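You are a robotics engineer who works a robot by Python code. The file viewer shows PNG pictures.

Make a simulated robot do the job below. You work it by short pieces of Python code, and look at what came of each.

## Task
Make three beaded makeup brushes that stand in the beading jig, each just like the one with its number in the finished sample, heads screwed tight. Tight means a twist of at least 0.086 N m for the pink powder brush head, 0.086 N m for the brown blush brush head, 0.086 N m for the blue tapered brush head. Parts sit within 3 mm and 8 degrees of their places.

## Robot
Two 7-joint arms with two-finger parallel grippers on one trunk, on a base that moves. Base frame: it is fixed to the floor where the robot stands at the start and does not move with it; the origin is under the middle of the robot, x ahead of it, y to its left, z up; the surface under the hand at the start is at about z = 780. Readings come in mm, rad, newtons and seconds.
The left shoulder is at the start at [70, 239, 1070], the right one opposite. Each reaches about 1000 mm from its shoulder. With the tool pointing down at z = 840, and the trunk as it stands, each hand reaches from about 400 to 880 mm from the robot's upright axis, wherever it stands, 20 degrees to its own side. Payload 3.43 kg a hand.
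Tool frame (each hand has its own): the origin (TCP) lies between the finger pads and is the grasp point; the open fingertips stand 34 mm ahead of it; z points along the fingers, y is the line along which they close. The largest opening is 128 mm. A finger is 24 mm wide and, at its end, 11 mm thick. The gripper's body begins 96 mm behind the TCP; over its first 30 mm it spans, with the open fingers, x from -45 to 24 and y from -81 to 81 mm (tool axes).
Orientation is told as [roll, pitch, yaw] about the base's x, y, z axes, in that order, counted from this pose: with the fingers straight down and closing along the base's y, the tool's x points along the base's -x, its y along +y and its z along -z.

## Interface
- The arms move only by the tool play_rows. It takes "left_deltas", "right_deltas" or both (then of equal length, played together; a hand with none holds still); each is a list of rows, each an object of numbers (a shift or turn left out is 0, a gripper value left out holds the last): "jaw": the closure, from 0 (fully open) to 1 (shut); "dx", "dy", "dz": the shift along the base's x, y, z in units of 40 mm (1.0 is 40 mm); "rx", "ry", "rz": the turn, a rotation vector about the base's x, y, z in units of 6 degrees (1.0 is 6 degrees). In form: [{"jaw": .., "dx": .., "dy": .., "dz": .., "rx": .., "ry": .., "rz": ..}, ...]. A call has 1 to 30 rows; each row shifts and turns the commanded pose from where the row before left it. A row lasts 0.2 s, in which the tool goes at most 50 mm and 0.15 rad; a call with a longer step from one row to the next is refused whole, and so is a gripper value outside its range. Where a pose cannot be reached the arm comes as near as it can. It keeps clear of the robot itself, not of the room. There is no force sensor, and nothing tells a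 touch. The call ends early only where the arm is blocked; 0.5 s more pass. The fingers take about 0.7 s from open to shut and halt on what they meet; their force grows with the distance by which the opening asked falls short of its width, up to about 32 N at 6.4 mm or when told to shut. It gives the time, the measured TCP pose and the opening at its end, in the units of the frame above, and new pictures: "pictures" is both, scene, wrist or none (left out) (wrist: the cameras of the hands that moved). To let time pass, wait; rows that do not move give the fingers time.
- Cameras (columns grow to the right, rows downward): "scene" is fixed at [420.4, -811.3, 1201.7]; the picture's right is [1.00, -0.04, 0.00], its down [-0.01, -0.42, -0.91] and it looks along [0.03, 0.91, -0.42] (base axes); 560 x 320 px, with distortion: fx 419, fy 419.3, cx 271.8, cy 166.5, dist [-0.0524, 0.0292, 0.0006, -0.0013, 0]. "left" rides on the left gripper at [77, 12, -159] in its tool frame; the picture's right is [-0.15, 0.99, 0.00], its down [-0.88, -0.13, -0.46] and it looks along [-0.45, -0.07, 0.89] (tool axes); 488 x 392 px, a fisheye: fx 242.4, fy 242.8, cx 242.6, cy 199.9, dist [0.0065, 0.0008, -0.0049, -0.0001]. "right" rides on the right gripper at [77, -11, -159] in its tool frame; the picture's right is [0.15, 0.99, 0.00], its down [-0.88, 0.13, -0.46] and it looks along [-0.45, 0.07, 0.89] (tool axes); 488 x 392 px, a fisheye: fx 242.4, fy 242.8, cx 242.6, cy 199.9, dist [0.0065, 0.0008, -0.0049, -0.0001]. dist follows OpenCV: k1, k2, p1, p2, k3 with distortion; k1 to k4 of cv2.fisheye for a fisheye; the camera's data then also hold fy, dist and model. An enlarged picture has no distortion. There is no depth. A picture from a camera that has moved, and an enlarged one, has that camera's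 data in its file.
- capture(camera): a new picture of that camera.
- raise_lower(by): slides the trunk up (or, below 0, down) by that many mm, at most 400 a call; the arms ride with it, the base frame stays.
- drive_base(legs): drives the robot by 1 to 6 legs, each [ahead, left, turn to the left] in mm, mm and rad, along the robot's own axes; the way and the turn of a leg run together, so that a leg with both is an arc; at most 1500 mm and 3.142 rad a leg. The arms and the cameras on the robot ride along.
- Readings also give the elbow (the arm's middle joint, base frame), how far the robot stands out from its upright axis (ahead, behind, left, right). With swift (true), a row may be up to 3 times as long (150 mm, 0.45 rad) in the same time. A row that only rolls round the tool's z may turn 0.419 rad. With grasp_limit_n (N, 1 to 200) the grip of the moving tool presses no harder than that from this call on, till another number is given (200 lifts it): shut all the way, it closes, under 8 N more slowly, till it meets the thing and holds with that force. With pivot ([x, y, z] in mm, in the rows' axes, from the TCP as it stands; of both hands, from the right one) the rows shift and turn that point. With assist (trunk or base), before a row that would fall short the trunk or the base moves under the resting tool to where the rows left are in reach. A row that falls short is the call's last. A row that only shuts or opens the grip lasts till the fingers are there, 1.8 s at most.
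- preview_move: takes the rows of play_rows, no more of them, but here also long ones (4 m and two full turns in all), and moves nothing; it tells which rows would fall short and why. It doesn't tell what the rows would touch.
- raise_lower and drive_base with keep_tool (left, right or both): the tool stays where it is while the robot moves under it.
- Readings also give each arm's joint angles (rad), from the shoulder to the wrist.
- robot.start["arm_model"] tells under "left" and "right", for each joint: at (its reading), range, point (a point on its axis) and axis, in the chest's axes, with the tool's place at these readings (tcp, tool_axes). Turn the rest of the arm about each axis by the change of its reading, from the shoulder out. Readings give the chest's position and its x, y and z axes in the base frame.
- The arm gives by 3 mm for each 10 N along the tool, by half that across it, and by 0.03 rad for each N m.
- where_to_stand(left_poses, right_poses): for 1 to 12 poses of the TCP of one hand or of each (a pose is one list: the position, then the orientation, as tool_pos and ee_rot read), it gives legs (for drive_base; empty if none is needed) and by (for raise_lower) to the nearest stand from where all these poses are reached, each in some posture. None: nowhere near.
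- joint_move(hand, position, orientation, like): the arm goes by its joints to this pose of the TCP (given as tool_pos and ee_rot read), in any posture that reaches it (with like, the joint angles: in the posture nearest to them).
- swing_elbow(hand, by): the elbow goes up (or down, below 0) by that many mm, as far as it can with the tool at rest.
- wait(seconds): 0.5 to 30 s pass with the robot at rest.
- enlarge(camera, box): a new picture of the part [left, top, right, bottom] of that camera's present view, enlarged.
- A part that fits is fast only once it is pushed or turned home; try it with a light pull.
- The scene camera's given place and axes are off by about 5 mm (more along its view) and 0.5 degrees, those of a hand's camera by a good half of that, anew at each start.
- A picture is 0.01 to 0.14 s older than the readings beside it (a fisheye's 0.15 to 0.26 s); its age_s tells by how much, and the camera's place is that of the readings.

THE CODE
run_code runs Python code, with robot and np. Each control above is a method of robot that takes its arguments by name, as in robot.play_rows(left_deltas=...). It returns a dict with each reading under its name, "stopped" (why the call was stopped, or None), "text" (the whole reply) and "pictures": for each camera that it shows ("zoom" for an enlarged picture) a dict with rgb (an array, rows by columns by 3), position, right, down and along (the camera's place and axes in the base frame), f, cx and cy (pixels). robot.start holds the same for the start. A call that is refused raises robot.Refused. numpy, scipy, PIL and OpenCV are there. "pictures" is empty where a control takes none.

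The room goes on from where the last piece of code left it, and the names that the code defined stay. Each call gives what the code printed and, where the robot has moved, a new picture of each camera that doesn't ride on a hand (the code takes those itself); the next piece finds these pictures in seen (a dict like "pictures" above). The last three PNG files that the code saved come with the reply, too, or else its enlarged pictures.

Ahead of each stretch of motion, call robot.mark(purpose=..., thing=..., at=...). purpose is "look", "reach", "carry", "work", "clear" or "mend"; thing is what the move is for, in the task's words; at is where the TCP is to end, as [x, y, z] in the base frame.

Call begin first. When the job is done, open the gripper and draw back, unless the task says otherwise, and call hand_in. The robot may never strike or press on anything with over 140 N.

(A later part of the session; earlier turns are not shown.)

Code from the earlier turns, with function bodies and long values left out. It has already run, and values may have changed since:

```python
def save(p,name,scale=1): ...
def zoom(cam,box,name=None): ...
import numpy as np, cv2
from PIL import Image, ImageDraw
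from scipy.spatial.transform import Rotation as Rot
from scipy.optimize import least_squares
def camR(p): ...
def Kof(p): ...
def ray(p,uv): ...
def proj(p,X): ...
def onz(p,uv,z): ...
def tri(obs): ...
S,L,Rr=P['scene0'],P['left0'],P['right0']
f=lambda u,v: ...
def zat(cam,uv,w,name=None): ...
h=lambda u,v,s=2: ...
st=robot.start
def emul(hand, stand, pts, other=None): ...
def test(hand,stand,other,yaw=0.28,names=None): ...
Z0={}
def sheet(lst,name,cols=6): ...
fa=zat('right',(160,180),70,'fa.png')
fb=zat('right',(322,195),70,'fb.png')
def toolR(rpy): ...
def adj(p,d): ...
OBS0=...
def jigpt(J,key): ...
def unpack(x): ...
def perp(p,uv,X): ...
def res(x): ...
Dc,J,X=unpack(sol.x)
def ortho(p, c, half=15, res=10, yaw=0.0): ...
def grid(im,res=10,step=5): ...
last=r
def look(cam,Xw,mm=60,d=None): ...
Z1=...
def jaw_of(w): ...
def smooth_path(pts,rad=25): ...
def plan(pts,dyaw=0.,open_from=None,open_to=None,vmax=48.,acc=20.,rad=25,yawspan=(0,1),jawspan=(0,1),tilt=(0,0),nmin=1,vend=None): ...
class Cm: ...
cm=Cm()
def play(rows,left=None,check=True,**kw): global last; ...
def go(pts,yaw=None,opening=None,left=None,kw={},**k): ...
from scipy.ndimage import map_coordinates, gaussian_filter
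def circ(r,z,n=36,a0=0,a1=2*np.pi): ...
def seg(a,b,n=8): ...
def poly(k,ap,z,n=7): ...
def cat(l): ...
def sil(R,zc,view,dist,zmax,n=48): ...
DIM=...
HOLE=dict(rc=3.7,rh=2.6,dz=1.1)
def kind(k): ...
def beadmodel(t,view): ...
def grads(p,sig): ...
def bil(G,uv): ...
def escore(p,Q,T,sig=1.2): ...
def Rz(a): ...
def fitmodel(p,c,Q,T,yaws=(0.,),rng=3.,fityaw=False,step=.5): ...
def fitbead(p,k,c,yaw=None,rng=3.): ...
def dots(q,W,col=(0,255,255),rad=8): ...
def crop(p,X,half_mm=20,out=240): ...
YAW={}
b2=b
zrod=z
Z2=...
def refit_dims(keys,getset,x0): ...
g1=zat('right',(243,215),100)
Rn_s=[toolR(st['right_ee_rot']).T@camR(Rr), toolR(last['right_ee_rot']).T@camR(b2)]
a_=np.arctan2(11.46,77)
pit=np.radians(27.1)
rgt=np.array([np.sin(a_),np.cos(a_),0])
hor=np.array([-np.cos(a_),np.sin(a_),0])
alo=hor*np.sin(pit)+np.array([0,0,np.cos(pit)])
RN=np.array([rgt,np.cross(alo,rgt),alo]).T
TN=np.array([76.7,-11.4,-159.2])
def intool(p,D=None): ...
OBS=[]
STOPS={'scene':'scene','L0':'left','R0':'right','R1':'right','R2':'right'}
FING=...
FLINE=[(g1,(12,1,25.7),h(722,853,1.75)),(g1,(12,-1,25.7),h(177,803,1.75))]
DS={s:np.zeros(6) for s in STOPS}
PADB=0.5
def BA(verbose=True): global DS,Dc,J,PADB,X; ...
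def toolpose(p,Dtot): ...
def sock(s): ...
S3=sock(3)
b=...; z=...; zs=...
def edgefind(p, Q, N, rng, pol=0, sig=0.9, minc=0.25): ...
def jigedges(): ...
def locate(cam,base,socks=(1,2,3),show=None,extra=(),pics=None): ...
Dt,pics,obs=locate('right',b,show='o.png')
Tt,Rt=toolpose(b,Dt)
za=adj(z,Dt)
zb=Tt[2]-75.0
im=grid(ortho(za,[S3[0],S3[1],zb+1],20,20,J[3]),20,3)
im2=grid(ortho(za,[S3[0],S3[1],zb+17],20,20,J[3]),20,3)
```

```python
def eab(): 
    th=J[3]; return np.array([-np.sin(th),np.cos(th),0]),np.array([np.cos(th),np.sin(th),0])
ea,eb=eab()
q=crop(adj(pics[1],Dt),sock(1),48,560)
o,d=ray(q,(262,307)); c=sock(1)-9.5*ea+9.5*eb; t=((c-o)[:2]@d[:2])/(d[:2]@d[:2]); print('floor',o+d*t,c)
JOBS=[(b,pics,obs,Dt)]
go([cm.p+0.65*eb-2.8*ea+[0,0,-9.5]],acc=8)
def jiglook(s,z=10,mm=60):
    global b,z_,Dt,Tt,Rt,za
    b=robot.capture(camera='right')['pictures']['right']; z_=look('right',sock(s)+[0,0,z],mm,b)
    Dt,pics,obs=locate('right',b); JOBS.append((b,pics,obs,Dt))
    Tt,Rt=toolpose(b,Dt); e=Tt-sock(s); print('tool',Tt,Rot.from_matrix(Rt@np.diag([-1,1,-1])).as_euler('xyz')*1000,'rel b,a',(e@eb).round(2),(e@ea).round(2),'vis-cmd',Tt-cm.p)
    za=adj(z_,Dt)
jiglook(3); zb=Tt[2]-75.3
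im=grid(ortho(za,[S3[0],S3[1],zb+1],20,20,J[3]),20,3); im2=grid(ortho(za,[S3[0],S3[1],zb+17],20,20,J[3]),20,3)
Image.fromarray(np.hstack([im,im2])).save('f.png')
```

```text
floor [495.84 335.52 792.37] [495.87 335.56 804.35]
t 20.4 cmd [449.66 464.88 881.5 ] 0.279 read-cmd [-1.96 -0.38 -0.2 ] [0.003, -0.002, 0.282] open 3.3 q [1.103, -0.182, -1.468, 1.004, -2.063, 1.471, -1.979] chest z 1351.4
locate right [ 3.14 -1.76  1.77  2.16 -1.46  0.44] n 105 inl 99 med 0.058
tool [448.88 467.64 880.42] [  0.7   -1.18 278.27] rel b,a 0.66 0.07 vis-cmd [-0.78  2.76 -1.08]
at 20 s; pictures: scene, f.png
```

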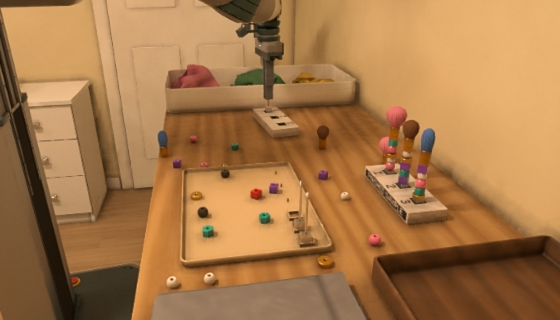

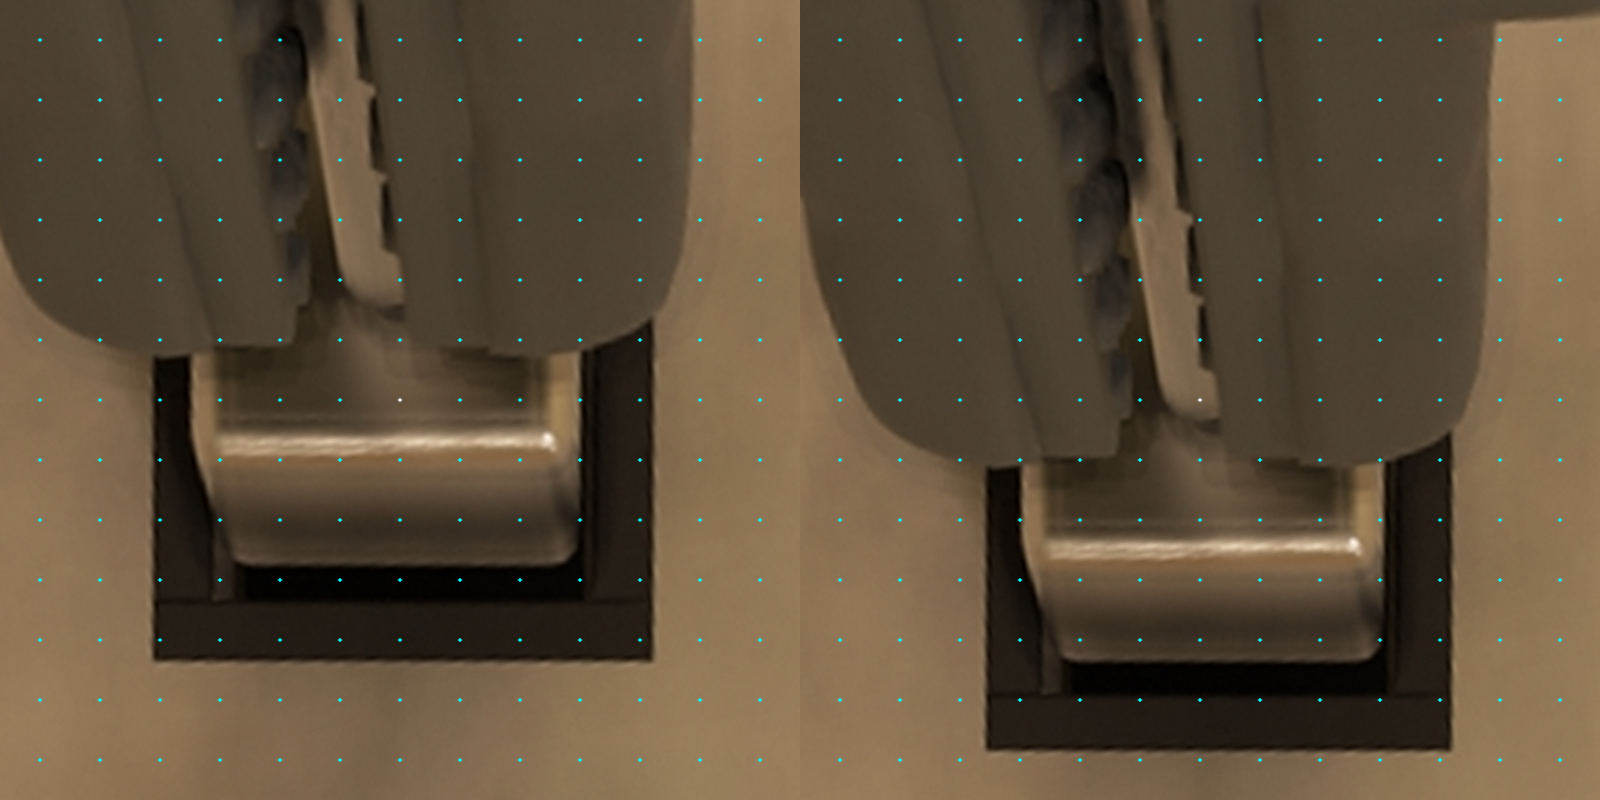

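```python
for bb,pics,obs,Dt_ in JOBS:
    print(bb['position'],[p['position'] for p in pics.values()],[(p['f'],p['cx'],p['cy']) for p in pics.values()])
    out={}
    for s,e,uv in obs:
        w=onz(adj(pics[s],Dt_),uv,J[2]); key=(s,e[4],int(round(e[2]@ea)),int(round(e[2]@eb)))
        out.setdefault(key,[]).append(round(float((w-e[1])@e[2]),2))
    for k,v in out.items(): print(k,v)
```

```text
[ 376.8  436.5 1050.6] [array([ 376.8,  436.5, 1050.6]), array([ 376.8,  436.5, 1050.6]), array([ 376.8,  436.5, 1050.6])] [(1054.8, 840.6, 515.5), (1221.8, 590.7, 500.9), (1305.9, 257.5, 459.4)]
(1, 1, 1, 0) [0.03, 0.03, 0.04, 0.05, 0.06, 0.08, 0.09]
(1, 1, -1, 0) [0.04, 0.15, 0.09, 0.02, 0.13, 0.06, 0.16]
(1, 1, 0, 1) [-0.01, -0.04, 0.17, 0.14, 0.13, 0.13, 0.13]
(1, 1, 0, -1) [-0.02, 0.02, 0.06, 0.08, -0.03, 0.01, 0.05]
(1, -1, 0, 1) [0.05, -0.12, -0.04, 0.04, -0.11, -0.02, 0.04]
(1, -1, -1, 0) [-0.13, -0.03, -0.15, -0.13, -0.14, -0.0, -0.07, 0.01, -0.12]
(2, 1, 1, 0) [0.06, 0.05, 0.02, -0.0, -0.03, -0.06, 0.05]
(2, 1, -1, 0) [0.1, 0.09, 0.07, 0.06, 0.04, 0.03, 0.17]
(2, 1, 0, 1) [0.17, 0.11, 0.06, 0.01, 0.13, 0.09, 0.04]
(2, 1, 0, -1) [0.05, -0.03, 0.04, -0.02, 0.05, -0.03, 0.04]
(2, -1, 0, 1) [-0.06, 0.08, 0.02, -0.02, -0.06, -0.1, -0.04]
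(3, 1, 1, 0) [-0.05, -0.06]
(3, 1, -1, 0) [0.07, 0.05, 0.05, 0.02, 0.02, 0.15, 0.15]
(3, 1, 0, -1) [0.0, 0.09, 0.03, -0.03, 0.06, -0.0, 0.07]
(3, -1, 0, 1) [0.07]
(3, -1, 1, 0) [0.04, 0.02, 0.07, 0.1, 0.09, 0.06, 0.12, -0.01]
[ 380.1  432.9 1041.9] [array([ 380.1,  432.9, 1041.9]), array([ 380.1,  432.9, 1041.9]), array([ 380.1,  432.9, 1041.9])] [(1018.2, 820.8, 507.4), (1182.1, 567.7, 492.3), (1257.2, 231.0, 448.4)]
(1, 1, 1, 0) [0.16, 0.16, 0.16, 0.15, 0.15, 0.14, 0.14]
(1, 1, -1, 0) [-0.02, 0.11, 0.07, 0.02, 0.16, 0.11, 0.06]
(1, 1, 0, 1) [0.01, 0.01, 0.18, 0.18, 0.18, 0.18, 0.16]
(1, 1, 0, -1) [-0.03, 0.03, 0.07, -0.07, -0.03, 0.02, 0.07]
(1, -1, 0, 1) [-0.0, 0.07, -0.07, 0.01, 0.1, -0.04, 0.06]
(1, -1, -1, 0) [-0.07, -0.06, -0.1, 0.0, -0.1, -0.06, -0.06, 0.08, 0.04]
(2, 1, 1, 0) [-0.04, 0.08, 0.06, 0.05, 0.02, -0.01, -0.04]
(2, 1, -1, 0) [0.1, 0.09, 0.09, 0.07, 0.06, 0.06, 0.03]
(2, 1, 0, 1) [0.02, -0.04, 0.09, 0.04, -0.01, 0.11, 0.07]
(2, 1, 0, -1) [0.04, -0.02, 0.04, 0.1, 0.04, 0.11, 0.04]
(2, -1, 0, 1) [-0.14, -0.0, -0.04, -0.07, -0.1, -0.13, -0.16]
(3, 1, 1, 0) [-0.03, -0.02, -0.03, -0.04]
(3, 1, -1, 0) [0.07, 0.04, 0.15, 0.12, 0.11]
(3, 1, 0, -1) [0.04, -0.01, -0.07, 0.01, -0.06, 0.03, -0.04]
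(3, -1, 0, 1) [0.04]
(3, -1, 1, 0) [0.06, 0.09, 0.09, 0.02, 0.08, 0.07, 0.07, -0.01, 0.02]
at 20 s; pictures: none, as the robot has not moved
```

```python
def edgeprof(p,q,n,tg,ln,rng,pol):
    # mean profile across a short edge piece -> offset of the steepest step
    t=np.arange(-rng-.6,rng+.6001,.04); u=np.linspace(-ln/2,ln/2,int(ln*5)+1)
    W=q+t[None,:,None]*n+u[:,None,None]*tg; uv=proj(p,W.reshape(-1,3)); H,Wd=p['rgb'].shape[:2]
    if uv.min()<1 or uv[:,0].max()>Wd-2 or uv[:,1].max()>H-2: return None
    I=p.setdefault('gray',p['rgb'].astype(float).mean(2)) ; pr=map_coordinates(I,[uv[:,1],uv[:,0]],order=1).reshape(len(u),-1).mean(0)
    g=pol*gaussian_filter(pr,4,order=1)/.04; i=15+int(np.argmax(g[15:-15])); w=np.clip(g[i-12:i+13]-.3*g[i],0,None)
    if g[i]<=0: return None
    return float(w@t[i-12:i+13]/w.sum()),g[i],pr[i-12],pr[i+12]
JG=dict(pitch=65.,hw=12.5,ha=105.,hb=40.)
def jigedges():
    ea,eb=eab(); E=[]
    for s in (1,2,3):
        for n,tg in ((ea,eb),(-ea,eb),(eb,ea),(-eb,ea)):
            for u in (-8,0,8): E.append((s,sock(s)+n*J[5]+tg*u,n,tg,1,7.))
        for u in (-24,-12,0,12,24): E.append((s,sock(s)+eb*J[7]+ea*u,eb,ea,-1,11.))
    for s,sgn in ((1,-1),(3,1)):
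        for u in (-30,-18,-6,6,18,30): E.append((s,sock(2)+ea*sgn*J[6]+eb*u,ea*sgn,eb,-1,11.))
    return E
def locate(cam,base,socks=(1,2,3),show=None,extra=(),pics=None,prior=None,psig=(1.5,1.5,1.5,2.5,2.5,4),quiet=False):
    pics=pics or {s:look(cam,sock(s),92,base) for s in socks}; E=[e for e in jigedges() if e[0] in pics]; d=np.zeros(8)
    for rng,sc_ in ((4.5,.6),(1.,.12),(.4,.05)):
        obs=[]
        for e in E:
            p=pics[e[0]]; p.setdefault('gray',p['rgb'].astype(float).mean(2)); pa=adj(p,Dc[cam]+d[:6]); o=edgeprof(pa,e[1],e[2],e[3],e[5],rng,e[4])
            if o is None: continue
            dark,light=(o[2],o[3]) if e[4]==1 else (o[3],o[2])
            if (e[4]==1 and light>1.9*dark and light>80) or (e[4]==-1 and light>1.15*dark and light>90): obs.append((e[0],e,proj(pa,e[1]+o[0]*e[2])))
        Dv=np.array([camR(base).T@ray(pics[s],uv)[1] for s,e,uv in obs]); Q=np.array([e[1] for s,e,uv in obs]); N=np.array([e[2] for s,e,uv in obs]); cl=np.array([e[4]==1 for s,e,uv in obs])
        def res(x):
            q=adj(base,Dc[cam]+x[:6]); Dw=Dv@camR(q).T; W=q['position']+Dw*((J[2]-q['position'][2])/Dw[:,2])[:,None]
            return np.sum((W-Q)*N,1)-np.where(cl,x[6],x[7])
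        def tot(x):
            ex=[perp(adj(p,Dc[cam]+x[:6]),uv,W)[:2]/sg_ for p,uv,W,sg_ in extra]
            if prior is None: pr=x[:6]/psig
            else:
                Tt,Rt=toolpose(base,Dc[cam]+x[:6]); pr=np.r_[Tt-prior[0],1000*Rot.from_matrix(Rt@toolR(prior[1]).T).as_rotvec()]/psig
            return np.r_[res(x)/sc_*wt,pr,x[6:]/.1,np.ravel(ex)]
        wt=np.ones(len(obs))
        for it in range(5):
            d=least_squares(tot,d).x; wt=1/(1+(res(d)/sc_/3)**2)
    e=res(d); sol=least_squares(tot,d); cov=np.linalg.inv(sol.jac.T@sol.jac)
    if not quiet: print('locate',cam,d,'n',len(e),'inl',(abs(e)<.12).sum(),'med',np.median(abs(e)).round(3),'sd',np.sqrt(np.diag(cov))[:6])
    if show: sheet([(str(s),dots(crop(adj(pics[s],Dc[cam]+d[:6]),sock(s),48,560),np.array([e[1] for s_,e,uv in obs if s_==s]))) for s in pics],show,3)
    return Dc[cam]+d[:6],pics,obs
Jold=J.copy(); J[4:8]=[65,12.5,105,40]
for bb,pics,obs,Dt_ in JOBS:
    Dt,_,ob=locate('right',bb,pics=pics); Tt,Rt=toolpose(bb,Dt); e=Tt-sock(3); print('tool',Tt,Rot.from_matrix(Rt@np.diag([-1,1,-1])).as_euler('xyz')*1000,(e@eb).round(2),(e@ea).round(2))
    out={}
    for s,e,uv in ob:
        w=onz(adj(pics[s],Dt),uv,J[2]); key=(s,e[4],int(round(e[2]@ea)),int(round(e[2]@eb)))
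        out.setdefault(key,[]).append(round(float((w-e[1])@e[2]),2))
    print(out)
```

```text
locate right [ 2.39  0.11 -0.03 -0.21 -6.06 -0.74  0.1  -0.32] n 54 inl 54 med 0.018 sd [0.14 0.25 0.11 0.99 0.52 0.21]
tool [446.91 470.29 891.57] [ -3.21  -1.69 277.84] -0.5 3.33
{(1, 1, 1, 0): [0.13, 0.11, 0.1], (1, 1, -1, 0): [0.12, 0.14, 0.15], (1, 1, 0, 1): [0.12, 0.12, 0.11], (1, 1, 0, -1): [0.08, 0.08, 0.09], (1, -1, 0, 1): [-0.32, -0.31, -0.32, -0.35, -0.37], (2, 1, 1, 0): [0.1, 0.08, 0.08], (2, 1, -1, 0): [0.09, 0.1, 0.13], (2, 1, 0, 1): [0.12, 0.11, 0.11], (2, 1, 0, -1): [0.09, 0.09, 0.1], (2, -1, 0, 1): [-0.34, -0.34, -0.35, -0.37, -0.38], (3, 1, 1, 0): [0.02], (3, 1, -1, 0): [0.12, 0.13, 0.13], (3, 1, 0, -1): [0.09, 0.1, 0.1], (3, -1, 0, 1): [-0.33], (1, -1, -1, 0): [-0.42, -0.39, -0.36, -0.33, -0.3, -0.28], (3, -1, 1, 0): [-0.3, -0.28, -0.28, -0.29, -0.3, -0.31]}
locate right [ 3.09 -2.36  2.27  0.23 -1.87  0.31  0.11 -0.29] n 53 inl 53 med 0.033 sd [0.13 0.24 0.1  1.   0.52 0.22]
tool [448.94 467.54 879.85] [  0.58  -3.15 278.2 ] 0.68 0.12
{(1, 1, 1, 0): [0.15, 0.14, 0.13], (1, 1, -1, 0): [0.12, 0.15, 0.16], (1, 1, 0, 1): [0.14, 0.15, 0.14], (1, 1, 0, -1): [0.1, 0.09, 0.09], (1, -1, 0, 1): [-0.29, -0.26, -0.27, -0.27, -0.29], (2, 1, 1, 0): [0.08, 0.07, 0.05], (2, 1, -1, 0): [0.1, 0.13, 0.15], (2, 1, 0, 1): [0.09, 0.09, 0.09], (2, 1, 0, -1): [0.12, 0.12, 0.12], (2, -1, 0, 1): [-0.4, -0.4, -0.39, -0.4, -0.4], (3, 1, 1, 0): [0.05], (3, 1, -1, 0): [0.1, 0.12], (3, 1, 0, -1): [0.06, 0.06, 0.06], (3, -1, 0, 1): [-0.3], (1, -1, -1, 0): [-0.39, -0.36, -0.33, -0.3, -0.27, -0.24], (3, -1, 1, 0): [-0.25, -0.24, -0.25, -0.26, -0.29, -0.29]}
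at 20 s; pictures: none, as the robot has not moved
```

```python
zs2=look('scene',S3+[0,0,20],60); print(zs['cx'],zs['cy'],zs2['cx'],zs2['cy'],zs['f'],zs2['f'])
ca,cb=crop(adj(zs,Dc['scene']),S3+[0,0,25],45,800),crop(adj(zs2,Dc['scene']),S3+[0,0,25],45,800)
Image.fromarray(np.hstack([ca['rgb'],cb['rgb']])).save('f.png')
def match(p,q,W,half=14,srch=40):
    u=np.round(proj(p,W)).astype(int); T=p['rgb'][u[1]-half:u[1]+half,u[0]-half*2:u[0]+half*2]
    m=cv2.matchTemplate(q['rgb'],T,cv2.TM_CCOEFF_NORMED); v=np.round(proj(q,W)).astype(int)-[half*2,half]
    M=np.full_like(m,-1); M[max(v[1]-srch,0):v[1]+srch,max(v[0]-srch,0):v[0]+srch]=m[max(v[1]-srch,0):v[1]+srch,max(v[0]-srch,0):v[0]+srch]
    i,j=np.unravel_index(M.argmax(),M.shape); return np.array([j,i])-v,M.max()
print(match(ca,cb,[447,470,858],50,140), proj(ca,S3+[0,0,50])-proj(ca,S3+[0,0,40]), proj(ca,S3+[0,-2.7,50])-proj(ca,S3+[0,0,50]), proj(ca,S3+[1,0,50])-proj(ca,S3+[0,0,50]))
```

```text
301.9 527.6 301.9 527.6 2513.8 2513.8
(array([15, 91]), np.float32(0.98649424)) [ -0.39 -87.4 ] [0.64 6.45] [ 8.96 -0.09]
at 20 s; pictures: f.png
```

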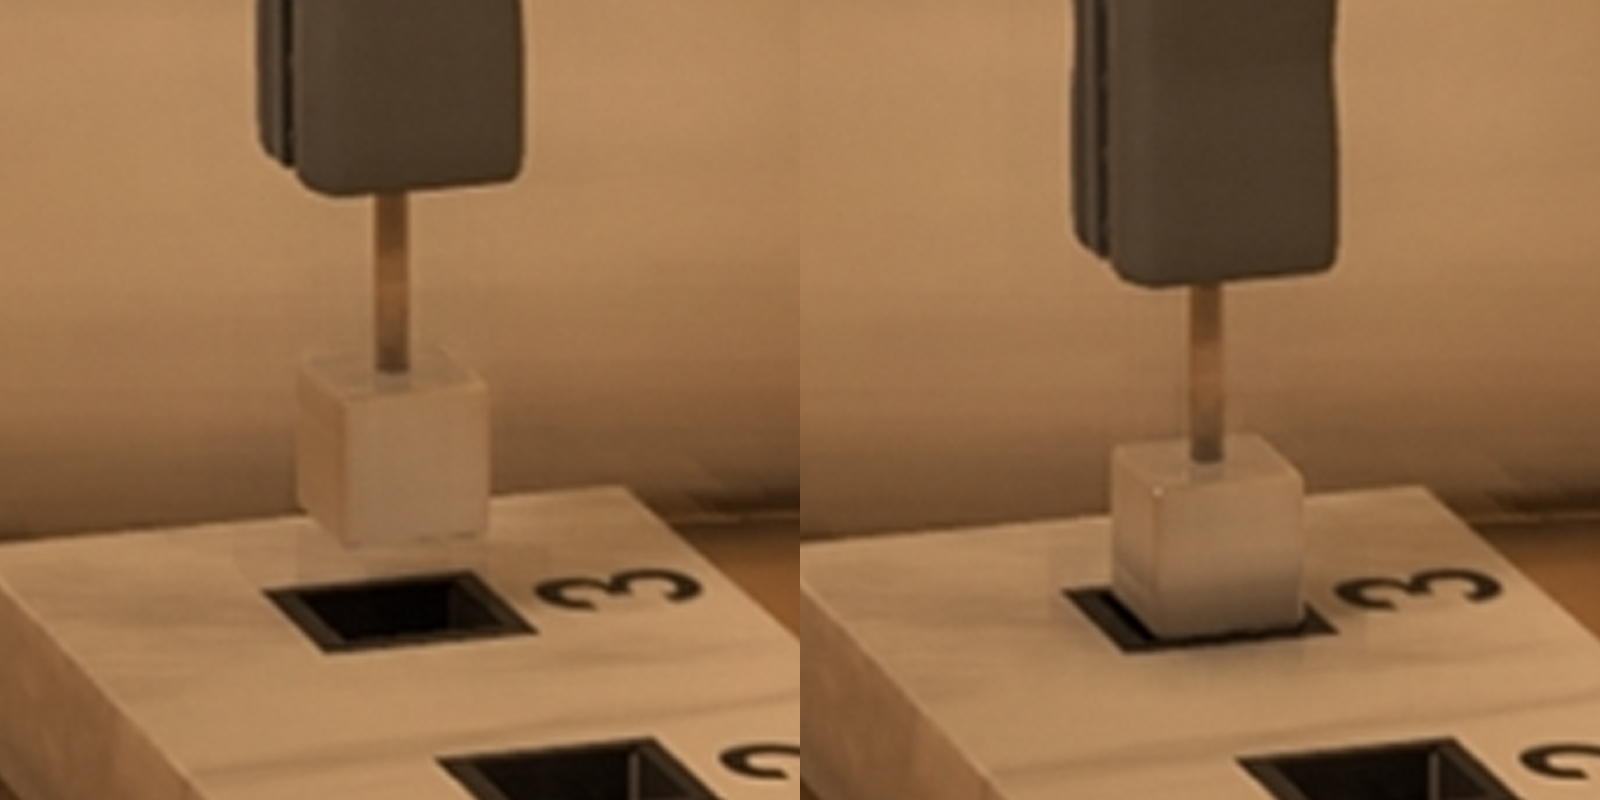

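```python
for i in range(2):
    b=robot.capture(camera='right')['pictures']['right']; print(b['position'],b['age_s'])
    Dt,pics,ob=locate('right',b); Tt,Rt=toolpose(b,Dt); e=Tt-sock(3); print('tool',Tt,Rot.from_matrix(Rt@np.diag([-1,1,-1])).as_euler('xyz')*1000,(e@eb).round(2),(e@ea).round(2))
p0,p1=JOBS[0][1],JOBS[1][1]
# raw socket-centre directions in the camera frame
def sockdir(pp,Dt_,obs,s):
    pa=adj(pp[s],Dt_); return camR(pa).T@(sock(s)-pa['position'])
for bb,pp,ob,Dt_ in JOBS:
    Dt_,_,_=locate('right',bb,pics=pp,quiet=True); print([sockdir(pp,Dt_,ob,s) for s in (1,2,3)],[pp[s]['age_s'] for s in pp])
```

```text
[ 380.1  432.9 1041.9] 0.207
locate right [ 3.02 -2.35  2.14  0.13 -1.43  0.34  0.11 -0.29] n 54 inl 54 med 0.031 sd [0.13 0.24 0.1  0.99 0.51 0.22]
tool [448.89 467.52 879.98] [  0.99  -3.19 278.37] 0.64 0.12
[ 380.1  432.9 1041.9] 0.207
locate right [ 3.01 -2.33  2.16  0.23 -1.41  0.35  0.11 -0.29] n 53 inl 53 med 0.031 sd [0.13 0.24 0.1  0.99 0.51 0.22]
tool [448.91 467.52 879.97] [  1.    -3.09 278.38] 0.65 0.12
[array([-132.05,  -57.97,  246.75]), array([-67.78, -49.23, 250.98]), array([ -3.51, -40.48, 255.21])] [0.213, 0.213, 0.213]
[array([-129.  ,  -53.22,  235.45]), array([-64.73, -44.56, 239.91]), array([ -0.46, -35.91, 244.37])] [0.207, 0.207, 0.207]
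at 20 s; pictures: 292_zoom.png, 293_zoom.png, 294_zoom.png
```

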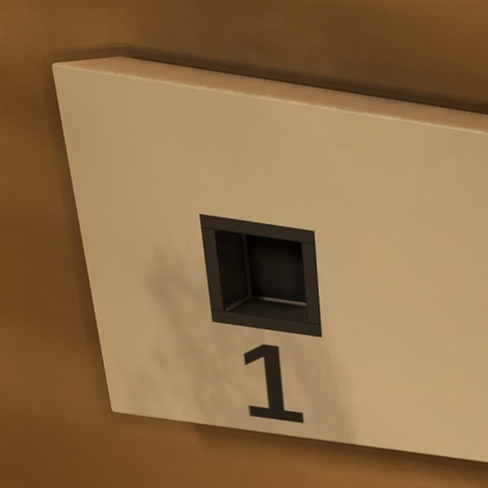

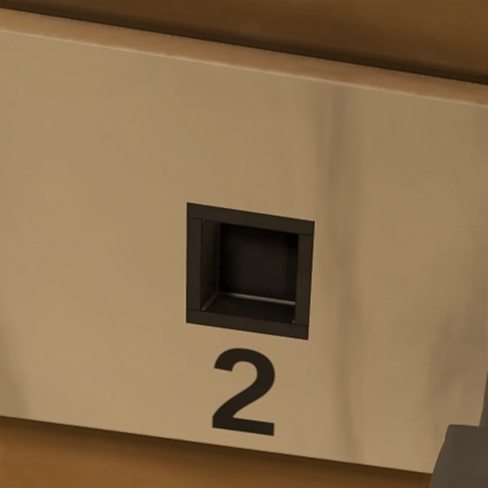

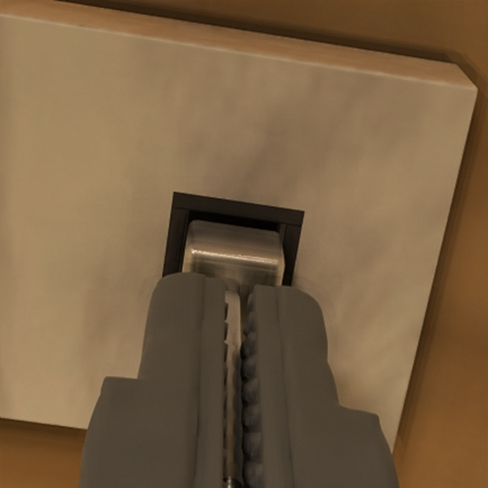

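```python
def sockmeas(p,Dt_,s):
    pa=adj(p,Dt_); out=[]
    for n,tg in ((ea,eb),(-ea,eb),(eb,ea),(-eb,ea)):
        pa.pop('gray',None); o=edgeprof(pa,sock(s)+n*12.5-(5*eb if s==3 and abs(n@ea)>.5 else 0),n,tg,14 if s<3 else 6,2.,1); out.append(None if o is None else round(o[0],2))
    return out
for i,(bb,pp,ob,Dt_) in enumerate(JOBS):
    Dt_,_,_=locate('right',bb,pics=pp,quiet=True)
    print(i,'fisheye',[sockmeas(bb,Dt_,s) for s in (1,2,3)])
    print(i,'zoom   ',[sockmeas(pp[s],Dt_,s) for s in (1,2,3)], 'z:',sockmeas([z,z_][i],Dt_,3))
a1=ortho(intool(z),[0,0,50],22,18); a2=ortho(intool(z_),[0,0,50],22,18); a3=ortho(intool(JOBS[0][1][3]),[0,0,50],22,18); a4=ortho(intool(JOBS[1][1][3]),[0,0,50],22,18)
Image.fromarray(np.vstack([np.hstack([grid(a1,18),grid(a2,18)]),np.hstack([grid(a3,18),grid(a4,18)])])).resize((1200,1200)).save('f.png')
```

```text
0 fisheye [[-0.34, 0.09, -0.79, 0.36], [-0.6, 0.87, -0.91, 0.75], [-1.11, 0.75, -0.13, 0.43]]
0 zoom    [[0.11, 0.14, 0.12, 0.08], [0.08, 0.1, 0.12, 0.09], [0.01, 0.13, 0.7, 0.1]] z: [0.03, 0.12, -1.43, 0.13]
1 fisheye [[-0.28, 0.28, -0.41, 0.45], [-0.37, 0.33, -0.65, 0.29], [-0.87, 0.43, -0.04, 0.71]]
1 zoom    [[0.14, 0.15, 0.15, 0.09], [0.07, 0.13, 0.09, 0.12], [0.05, 0.11, -1.01, 0.06]] z: [0.02, 0.14, -1.09, 0.08]
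at 20 s; pictures: f.png
```

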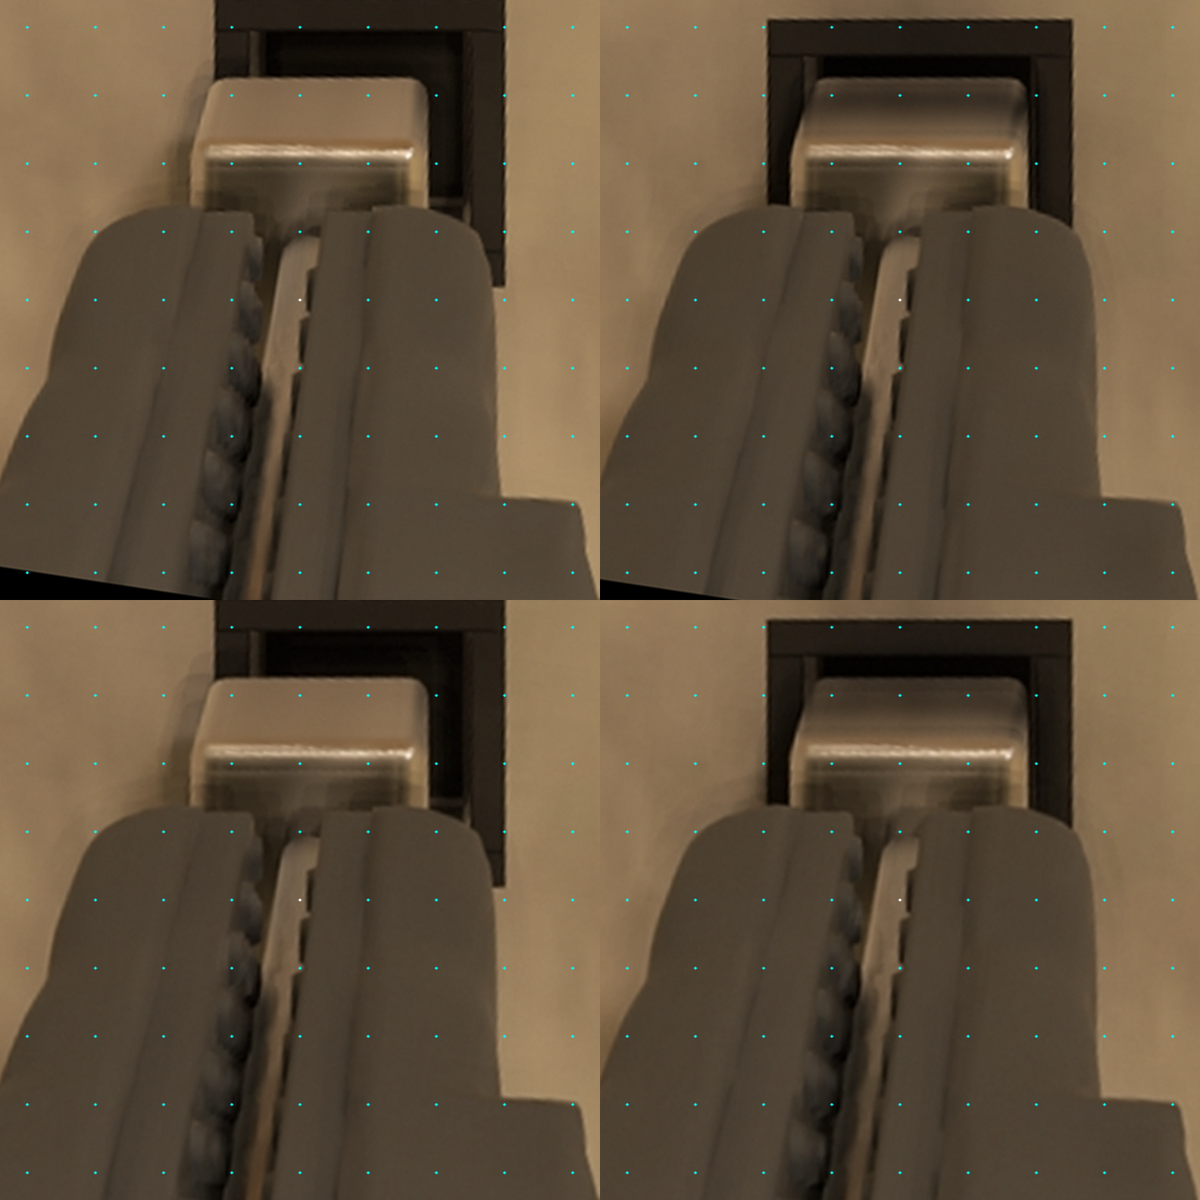

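```python
print(robot.capture(camera='right')['text'][:200])
last=robot.wait(seconds=0.5); print(last['time'],last['right_tool_pos'],last['right_ee_rot'])
jiglook(3)
zs3=look('scene',S3+[0,0,20],60); cc=crop(adj(zs3,Dc['scene']),S3+[0,0,25],45,800); print(match(cb,cc,[448,467,848],50,40))
save(zs3,'zs.png',2)
```

```text
taken
20.9 [447.7, 464.4, 881.3] [0.001, -0.002, 0.282]
locate right [ 1.73 -2.48  1.58  0.05 -1.19  1.22  0.1  -0.3 ] n 54 inl 52 med 0.035 sd [0.14 0.25 0.1  1.01 0.52 0.23]
tool [449.1  466.18 880.38] [  1.32  -2.54 277.92] rel b,a 0.47 -1.22 vis-cmd [-0.56  1.31 -1.12]
(array([0, 1]), np.float32(0.9958278))
at 21 s; pictures: scene, zs.png
```

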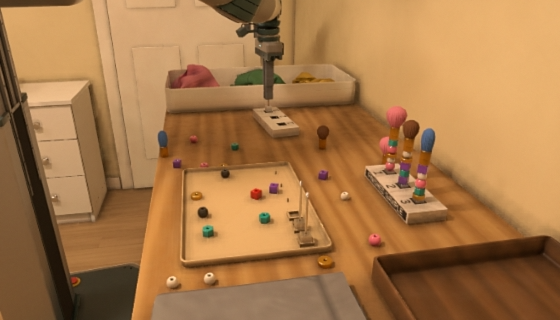

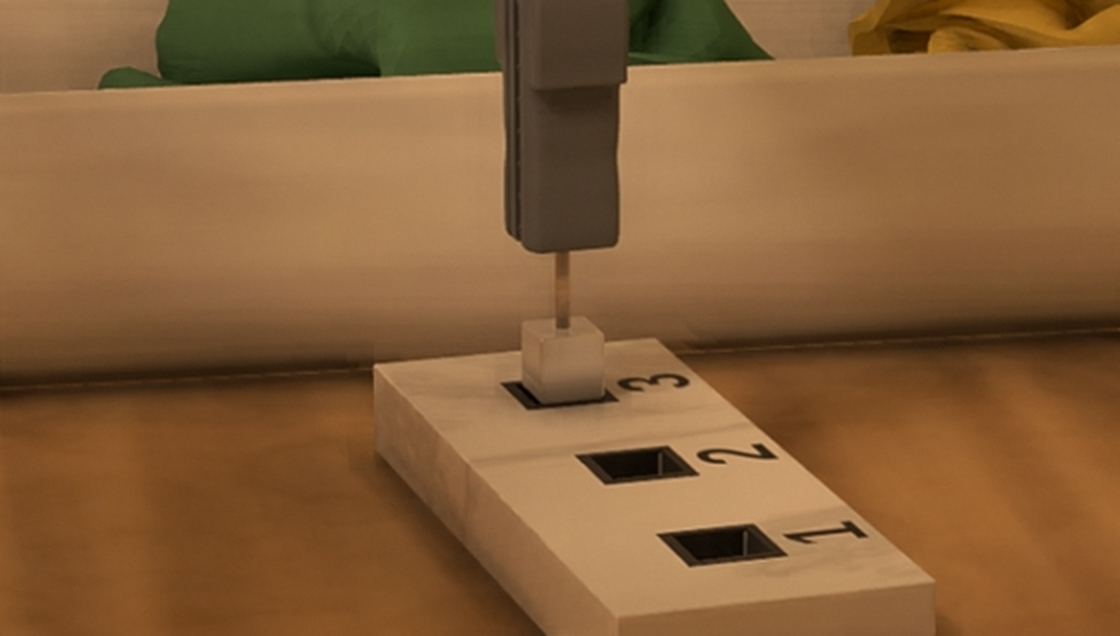

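```python
def footview(s,off=75.3):
    S_=sock(s); zb=Tt[2]-off
    im=grid(ortho(za,[S_[0],S_[1],zb+1],20,20,J[3]),20,3); im2=grid(ortho(za,[S_[0],S_[1],zb+17],20,20,J[3]),20,3)
    Image.fromarray(np.hstack([im,im2])).save('f.png'); print('foot bottom above jig',zb-J[2])
footview(3)
```

```text
foot bottom above jig 0.7227488622731926
at 21 s; pictures: f.png
```

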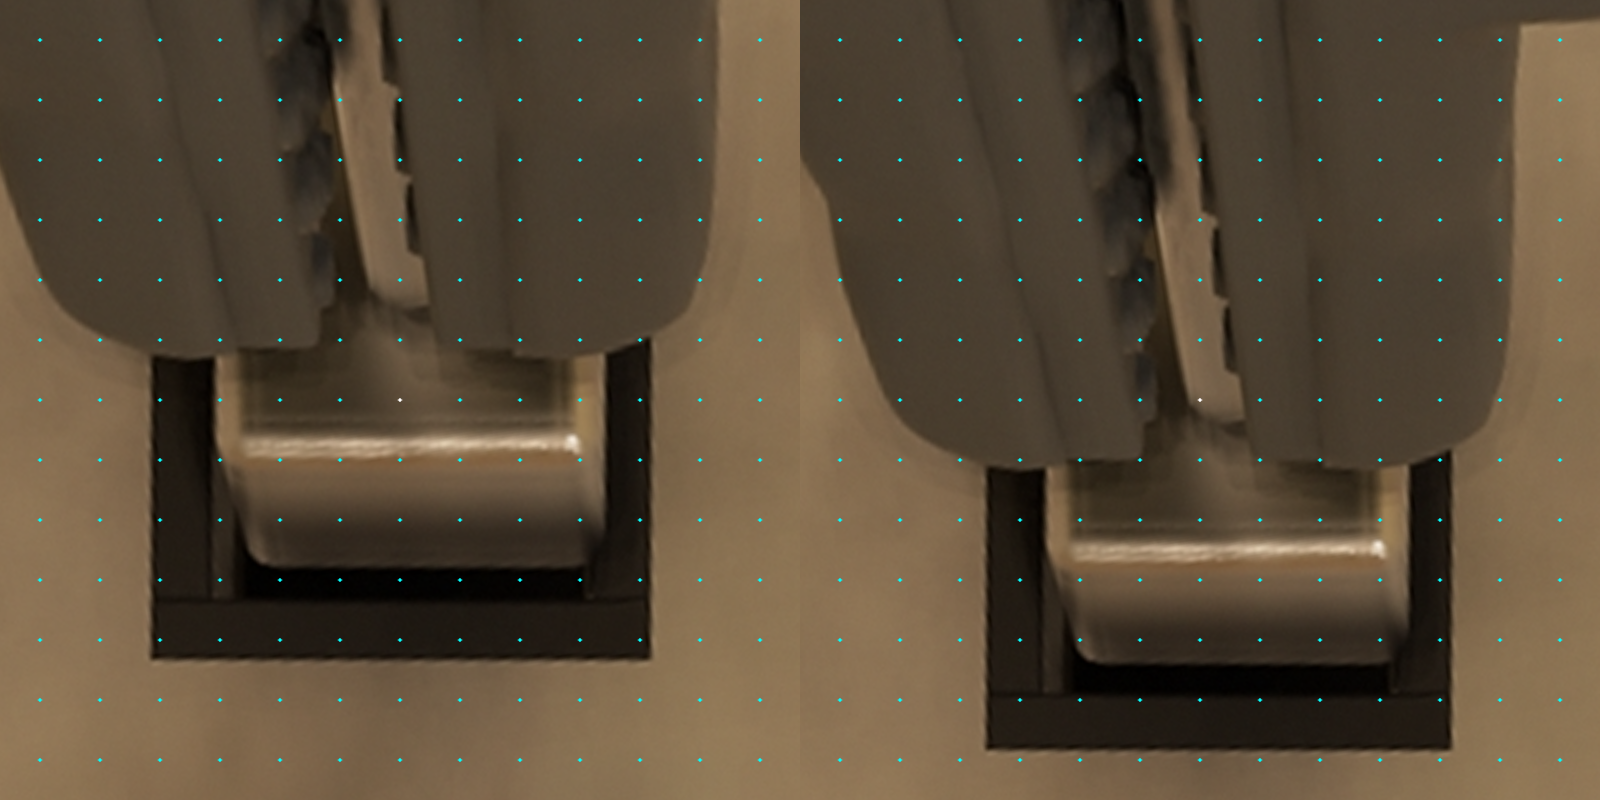

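```python
last=robot.wait(seconds=0.5); print(last['time'],last['right_tool_pos'],last['right_ee_rot'],last['chest position'])
jiglook(3)
```

```text
21.4 [447.7, 464.5, 881.3] [0.001, -0.002, 0.282] [-84.4, 149.9, 1351.4]
locate right [ 1.82 -2.58  1.68 -0.3  -1.65  0.45  0.11 -0.29] n 54 inl 54 med 0.027 sd [0.13 0.24 0.1  0.97 0.51 0.22]
tool [449.01 466.22 880.28] [  0.75  -3.06 278.48] rel b,a 0.39 -1.16 vis-cmd [-0.65  1.35 -1.22]
at 21 s; pictures: scene, 308_zoom.png, 309_zoom.png, 310_zoom.png
```

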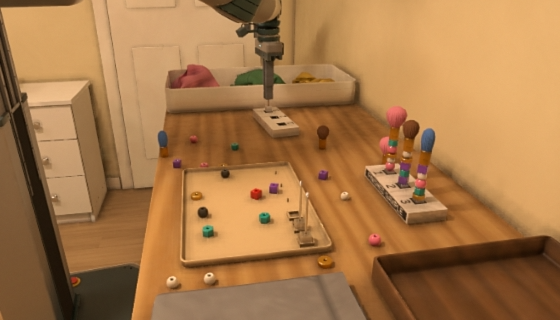

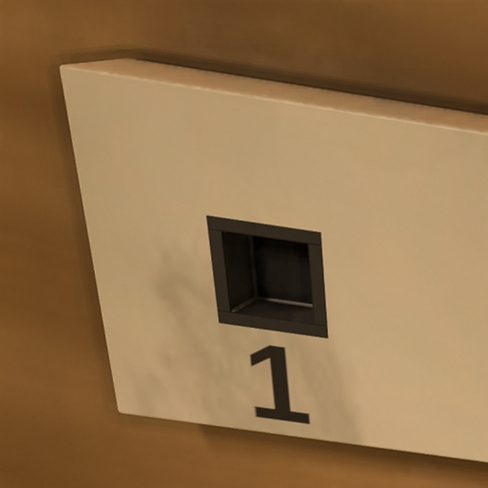

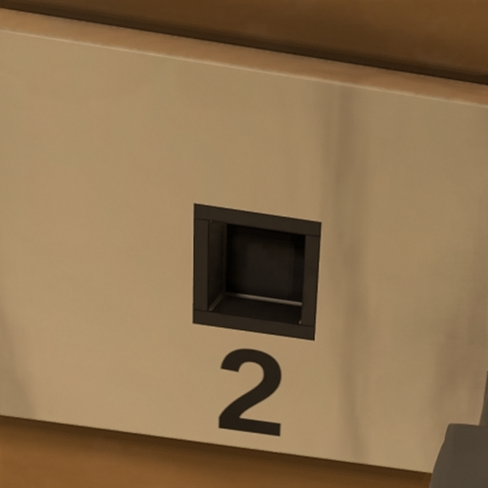

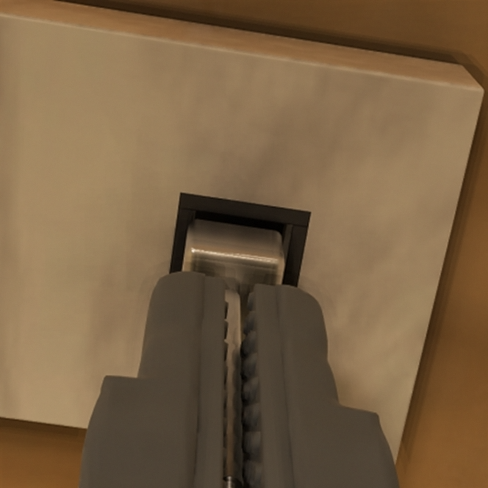

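```python
def row(d,**k): d=np.array(d,float)/40; return dict(dx=float(d[0]),dy=float(d[1]),dz=float(d[2]),**k)
def settle():
    global last
    last=robot.wait(seconds=0.5); return last
play([row(1.35*ea-.55*eb),row([0,0,-1.5]),row([0,0,-4]),row([0,0,-4.5]),row([0,0,-3.2])]); settle()
jiglook(3); footview(3)
zs3=look('scene',S3+[0,0,20],60); save(zs3,'zs.png',2)
```

```text
t 22.6 cmd [448.76 466.02 868.3 ] 0.279 read-cmd [-0.96 -0.32  1.2 ] [0.001, -0.001, 0.282] open 3.3 q [1.089, -0.192, -1.478, 0.97, -2.068, 1.449, -1.993] chest z 1351.4
locate right [ 0.79  0.3   1.07  0.12 -1.28 -0.64  0.11 -0.34] n 51 inl 51 med 0.016 sd [0.13 0.22 0.09 0.95 0.5  0.22]
tool [448.62 467.37 867.95] [  0.87  -3.23 278.67] rel b,a 0.34 0.05 vis-cmd [-0.14  1.35 -0.35]
foot bottom above jig -11.701348448964836
at 23 s; pictures: scene, f.png, zs.png
```

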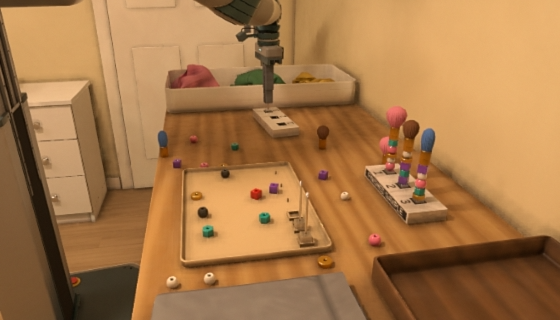

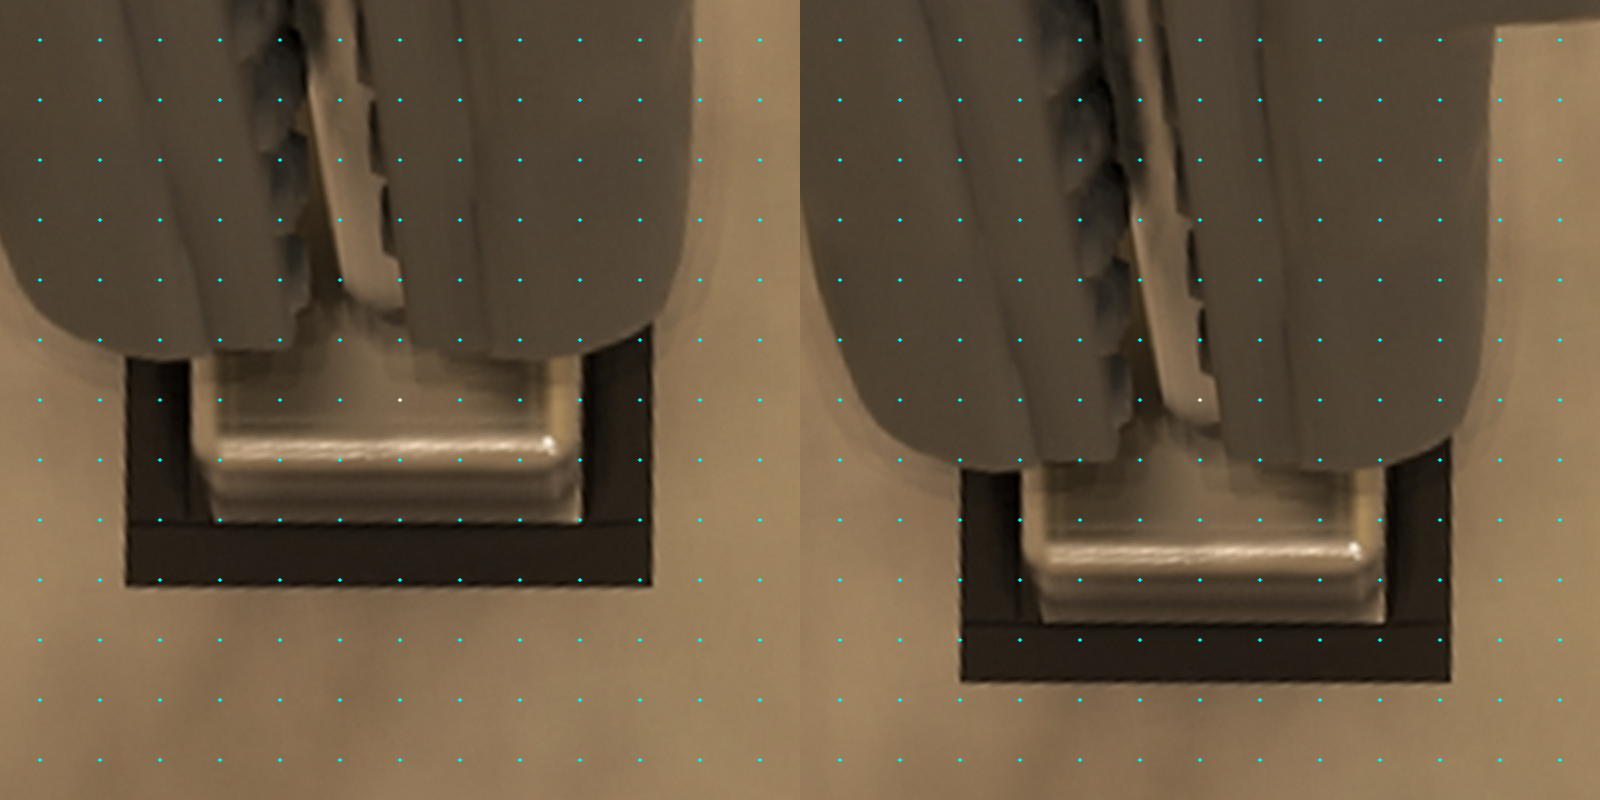

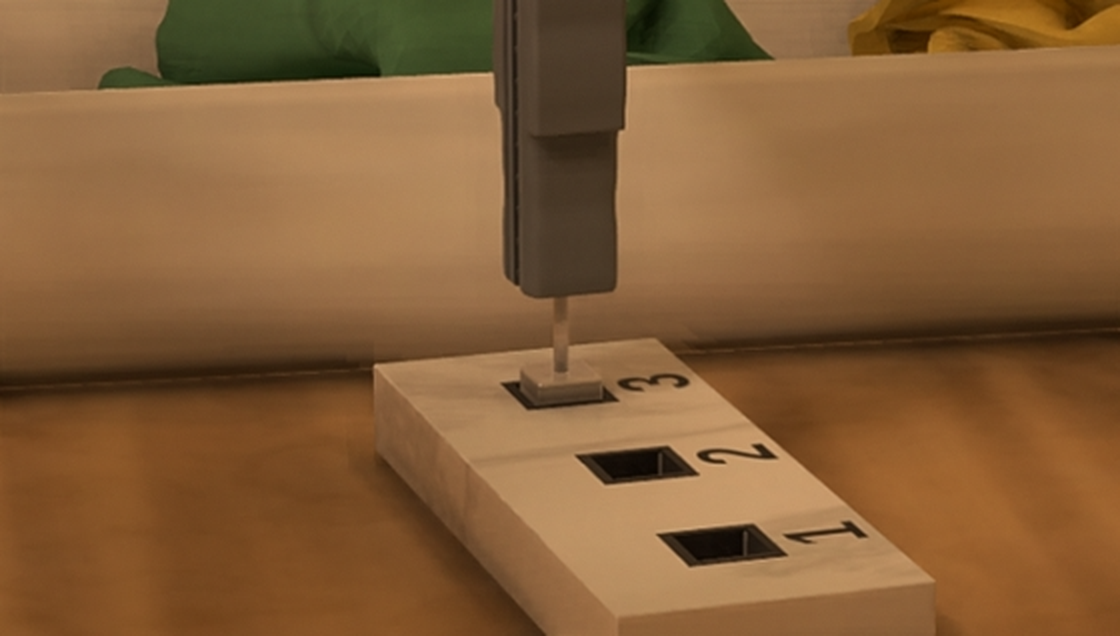

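```python
robot.mark(purpose='work',thing='press the first handle rod home in socket 3',at=[448.6,467.4,862])
play([row([0,0,-3]),row([0,0,-3]),row([0,0,-2])]); print(last['right_tool_pos']); settle(); print(last['right_tool_pos'])
jiglook(3); footview(3)
zs4=look('scene',S3+[0,0,20],60); 
c3=crop(adj(zs3,Dc['scene']),S3+[0,0,25],45,800); c4=crop(adj(zs4,Dc['scene']),S3+[0,0,25],45,800); print(match(c3,c4,[448,467,835],50,100))
Image.fromarray(np.hstack([c3['rgb'],c4['rgb']])).save('zs.png')
```

```text
t 24.3 cmd [448.76 466.02 860.3 ] 0.279 read-cmd [-0.26 -0.42  5.5 ] [0.001, -0.004, 0.282] open 3.4 q [1.087, -0.199, -1.482, 0.951, -2.07, 1.438, -2.002] chest z 1352.0
[448.5, 465.6, 865.8]
[448.5, 465.7, 865.8]
locate right [ 0.5  -1.07  2.14 -1.76 -1.41  0.43  0.1  -0.34] n 51 inl 51 med 0.03 sd [0.12 0.22 0.09 0.95 0.5  0.22]
tool [449.19 467.86 864.52] [ -0.71  -5.48 278.78] rel b,a 1.02 0.37 vis-cmd [0.43 1.84 4.22]
foot bottom above jig -15.131942961054847
(array([ 5, 28]), np.float32(0.98487145))
at 25 s; pictures: scene, f.png, zs.png
```

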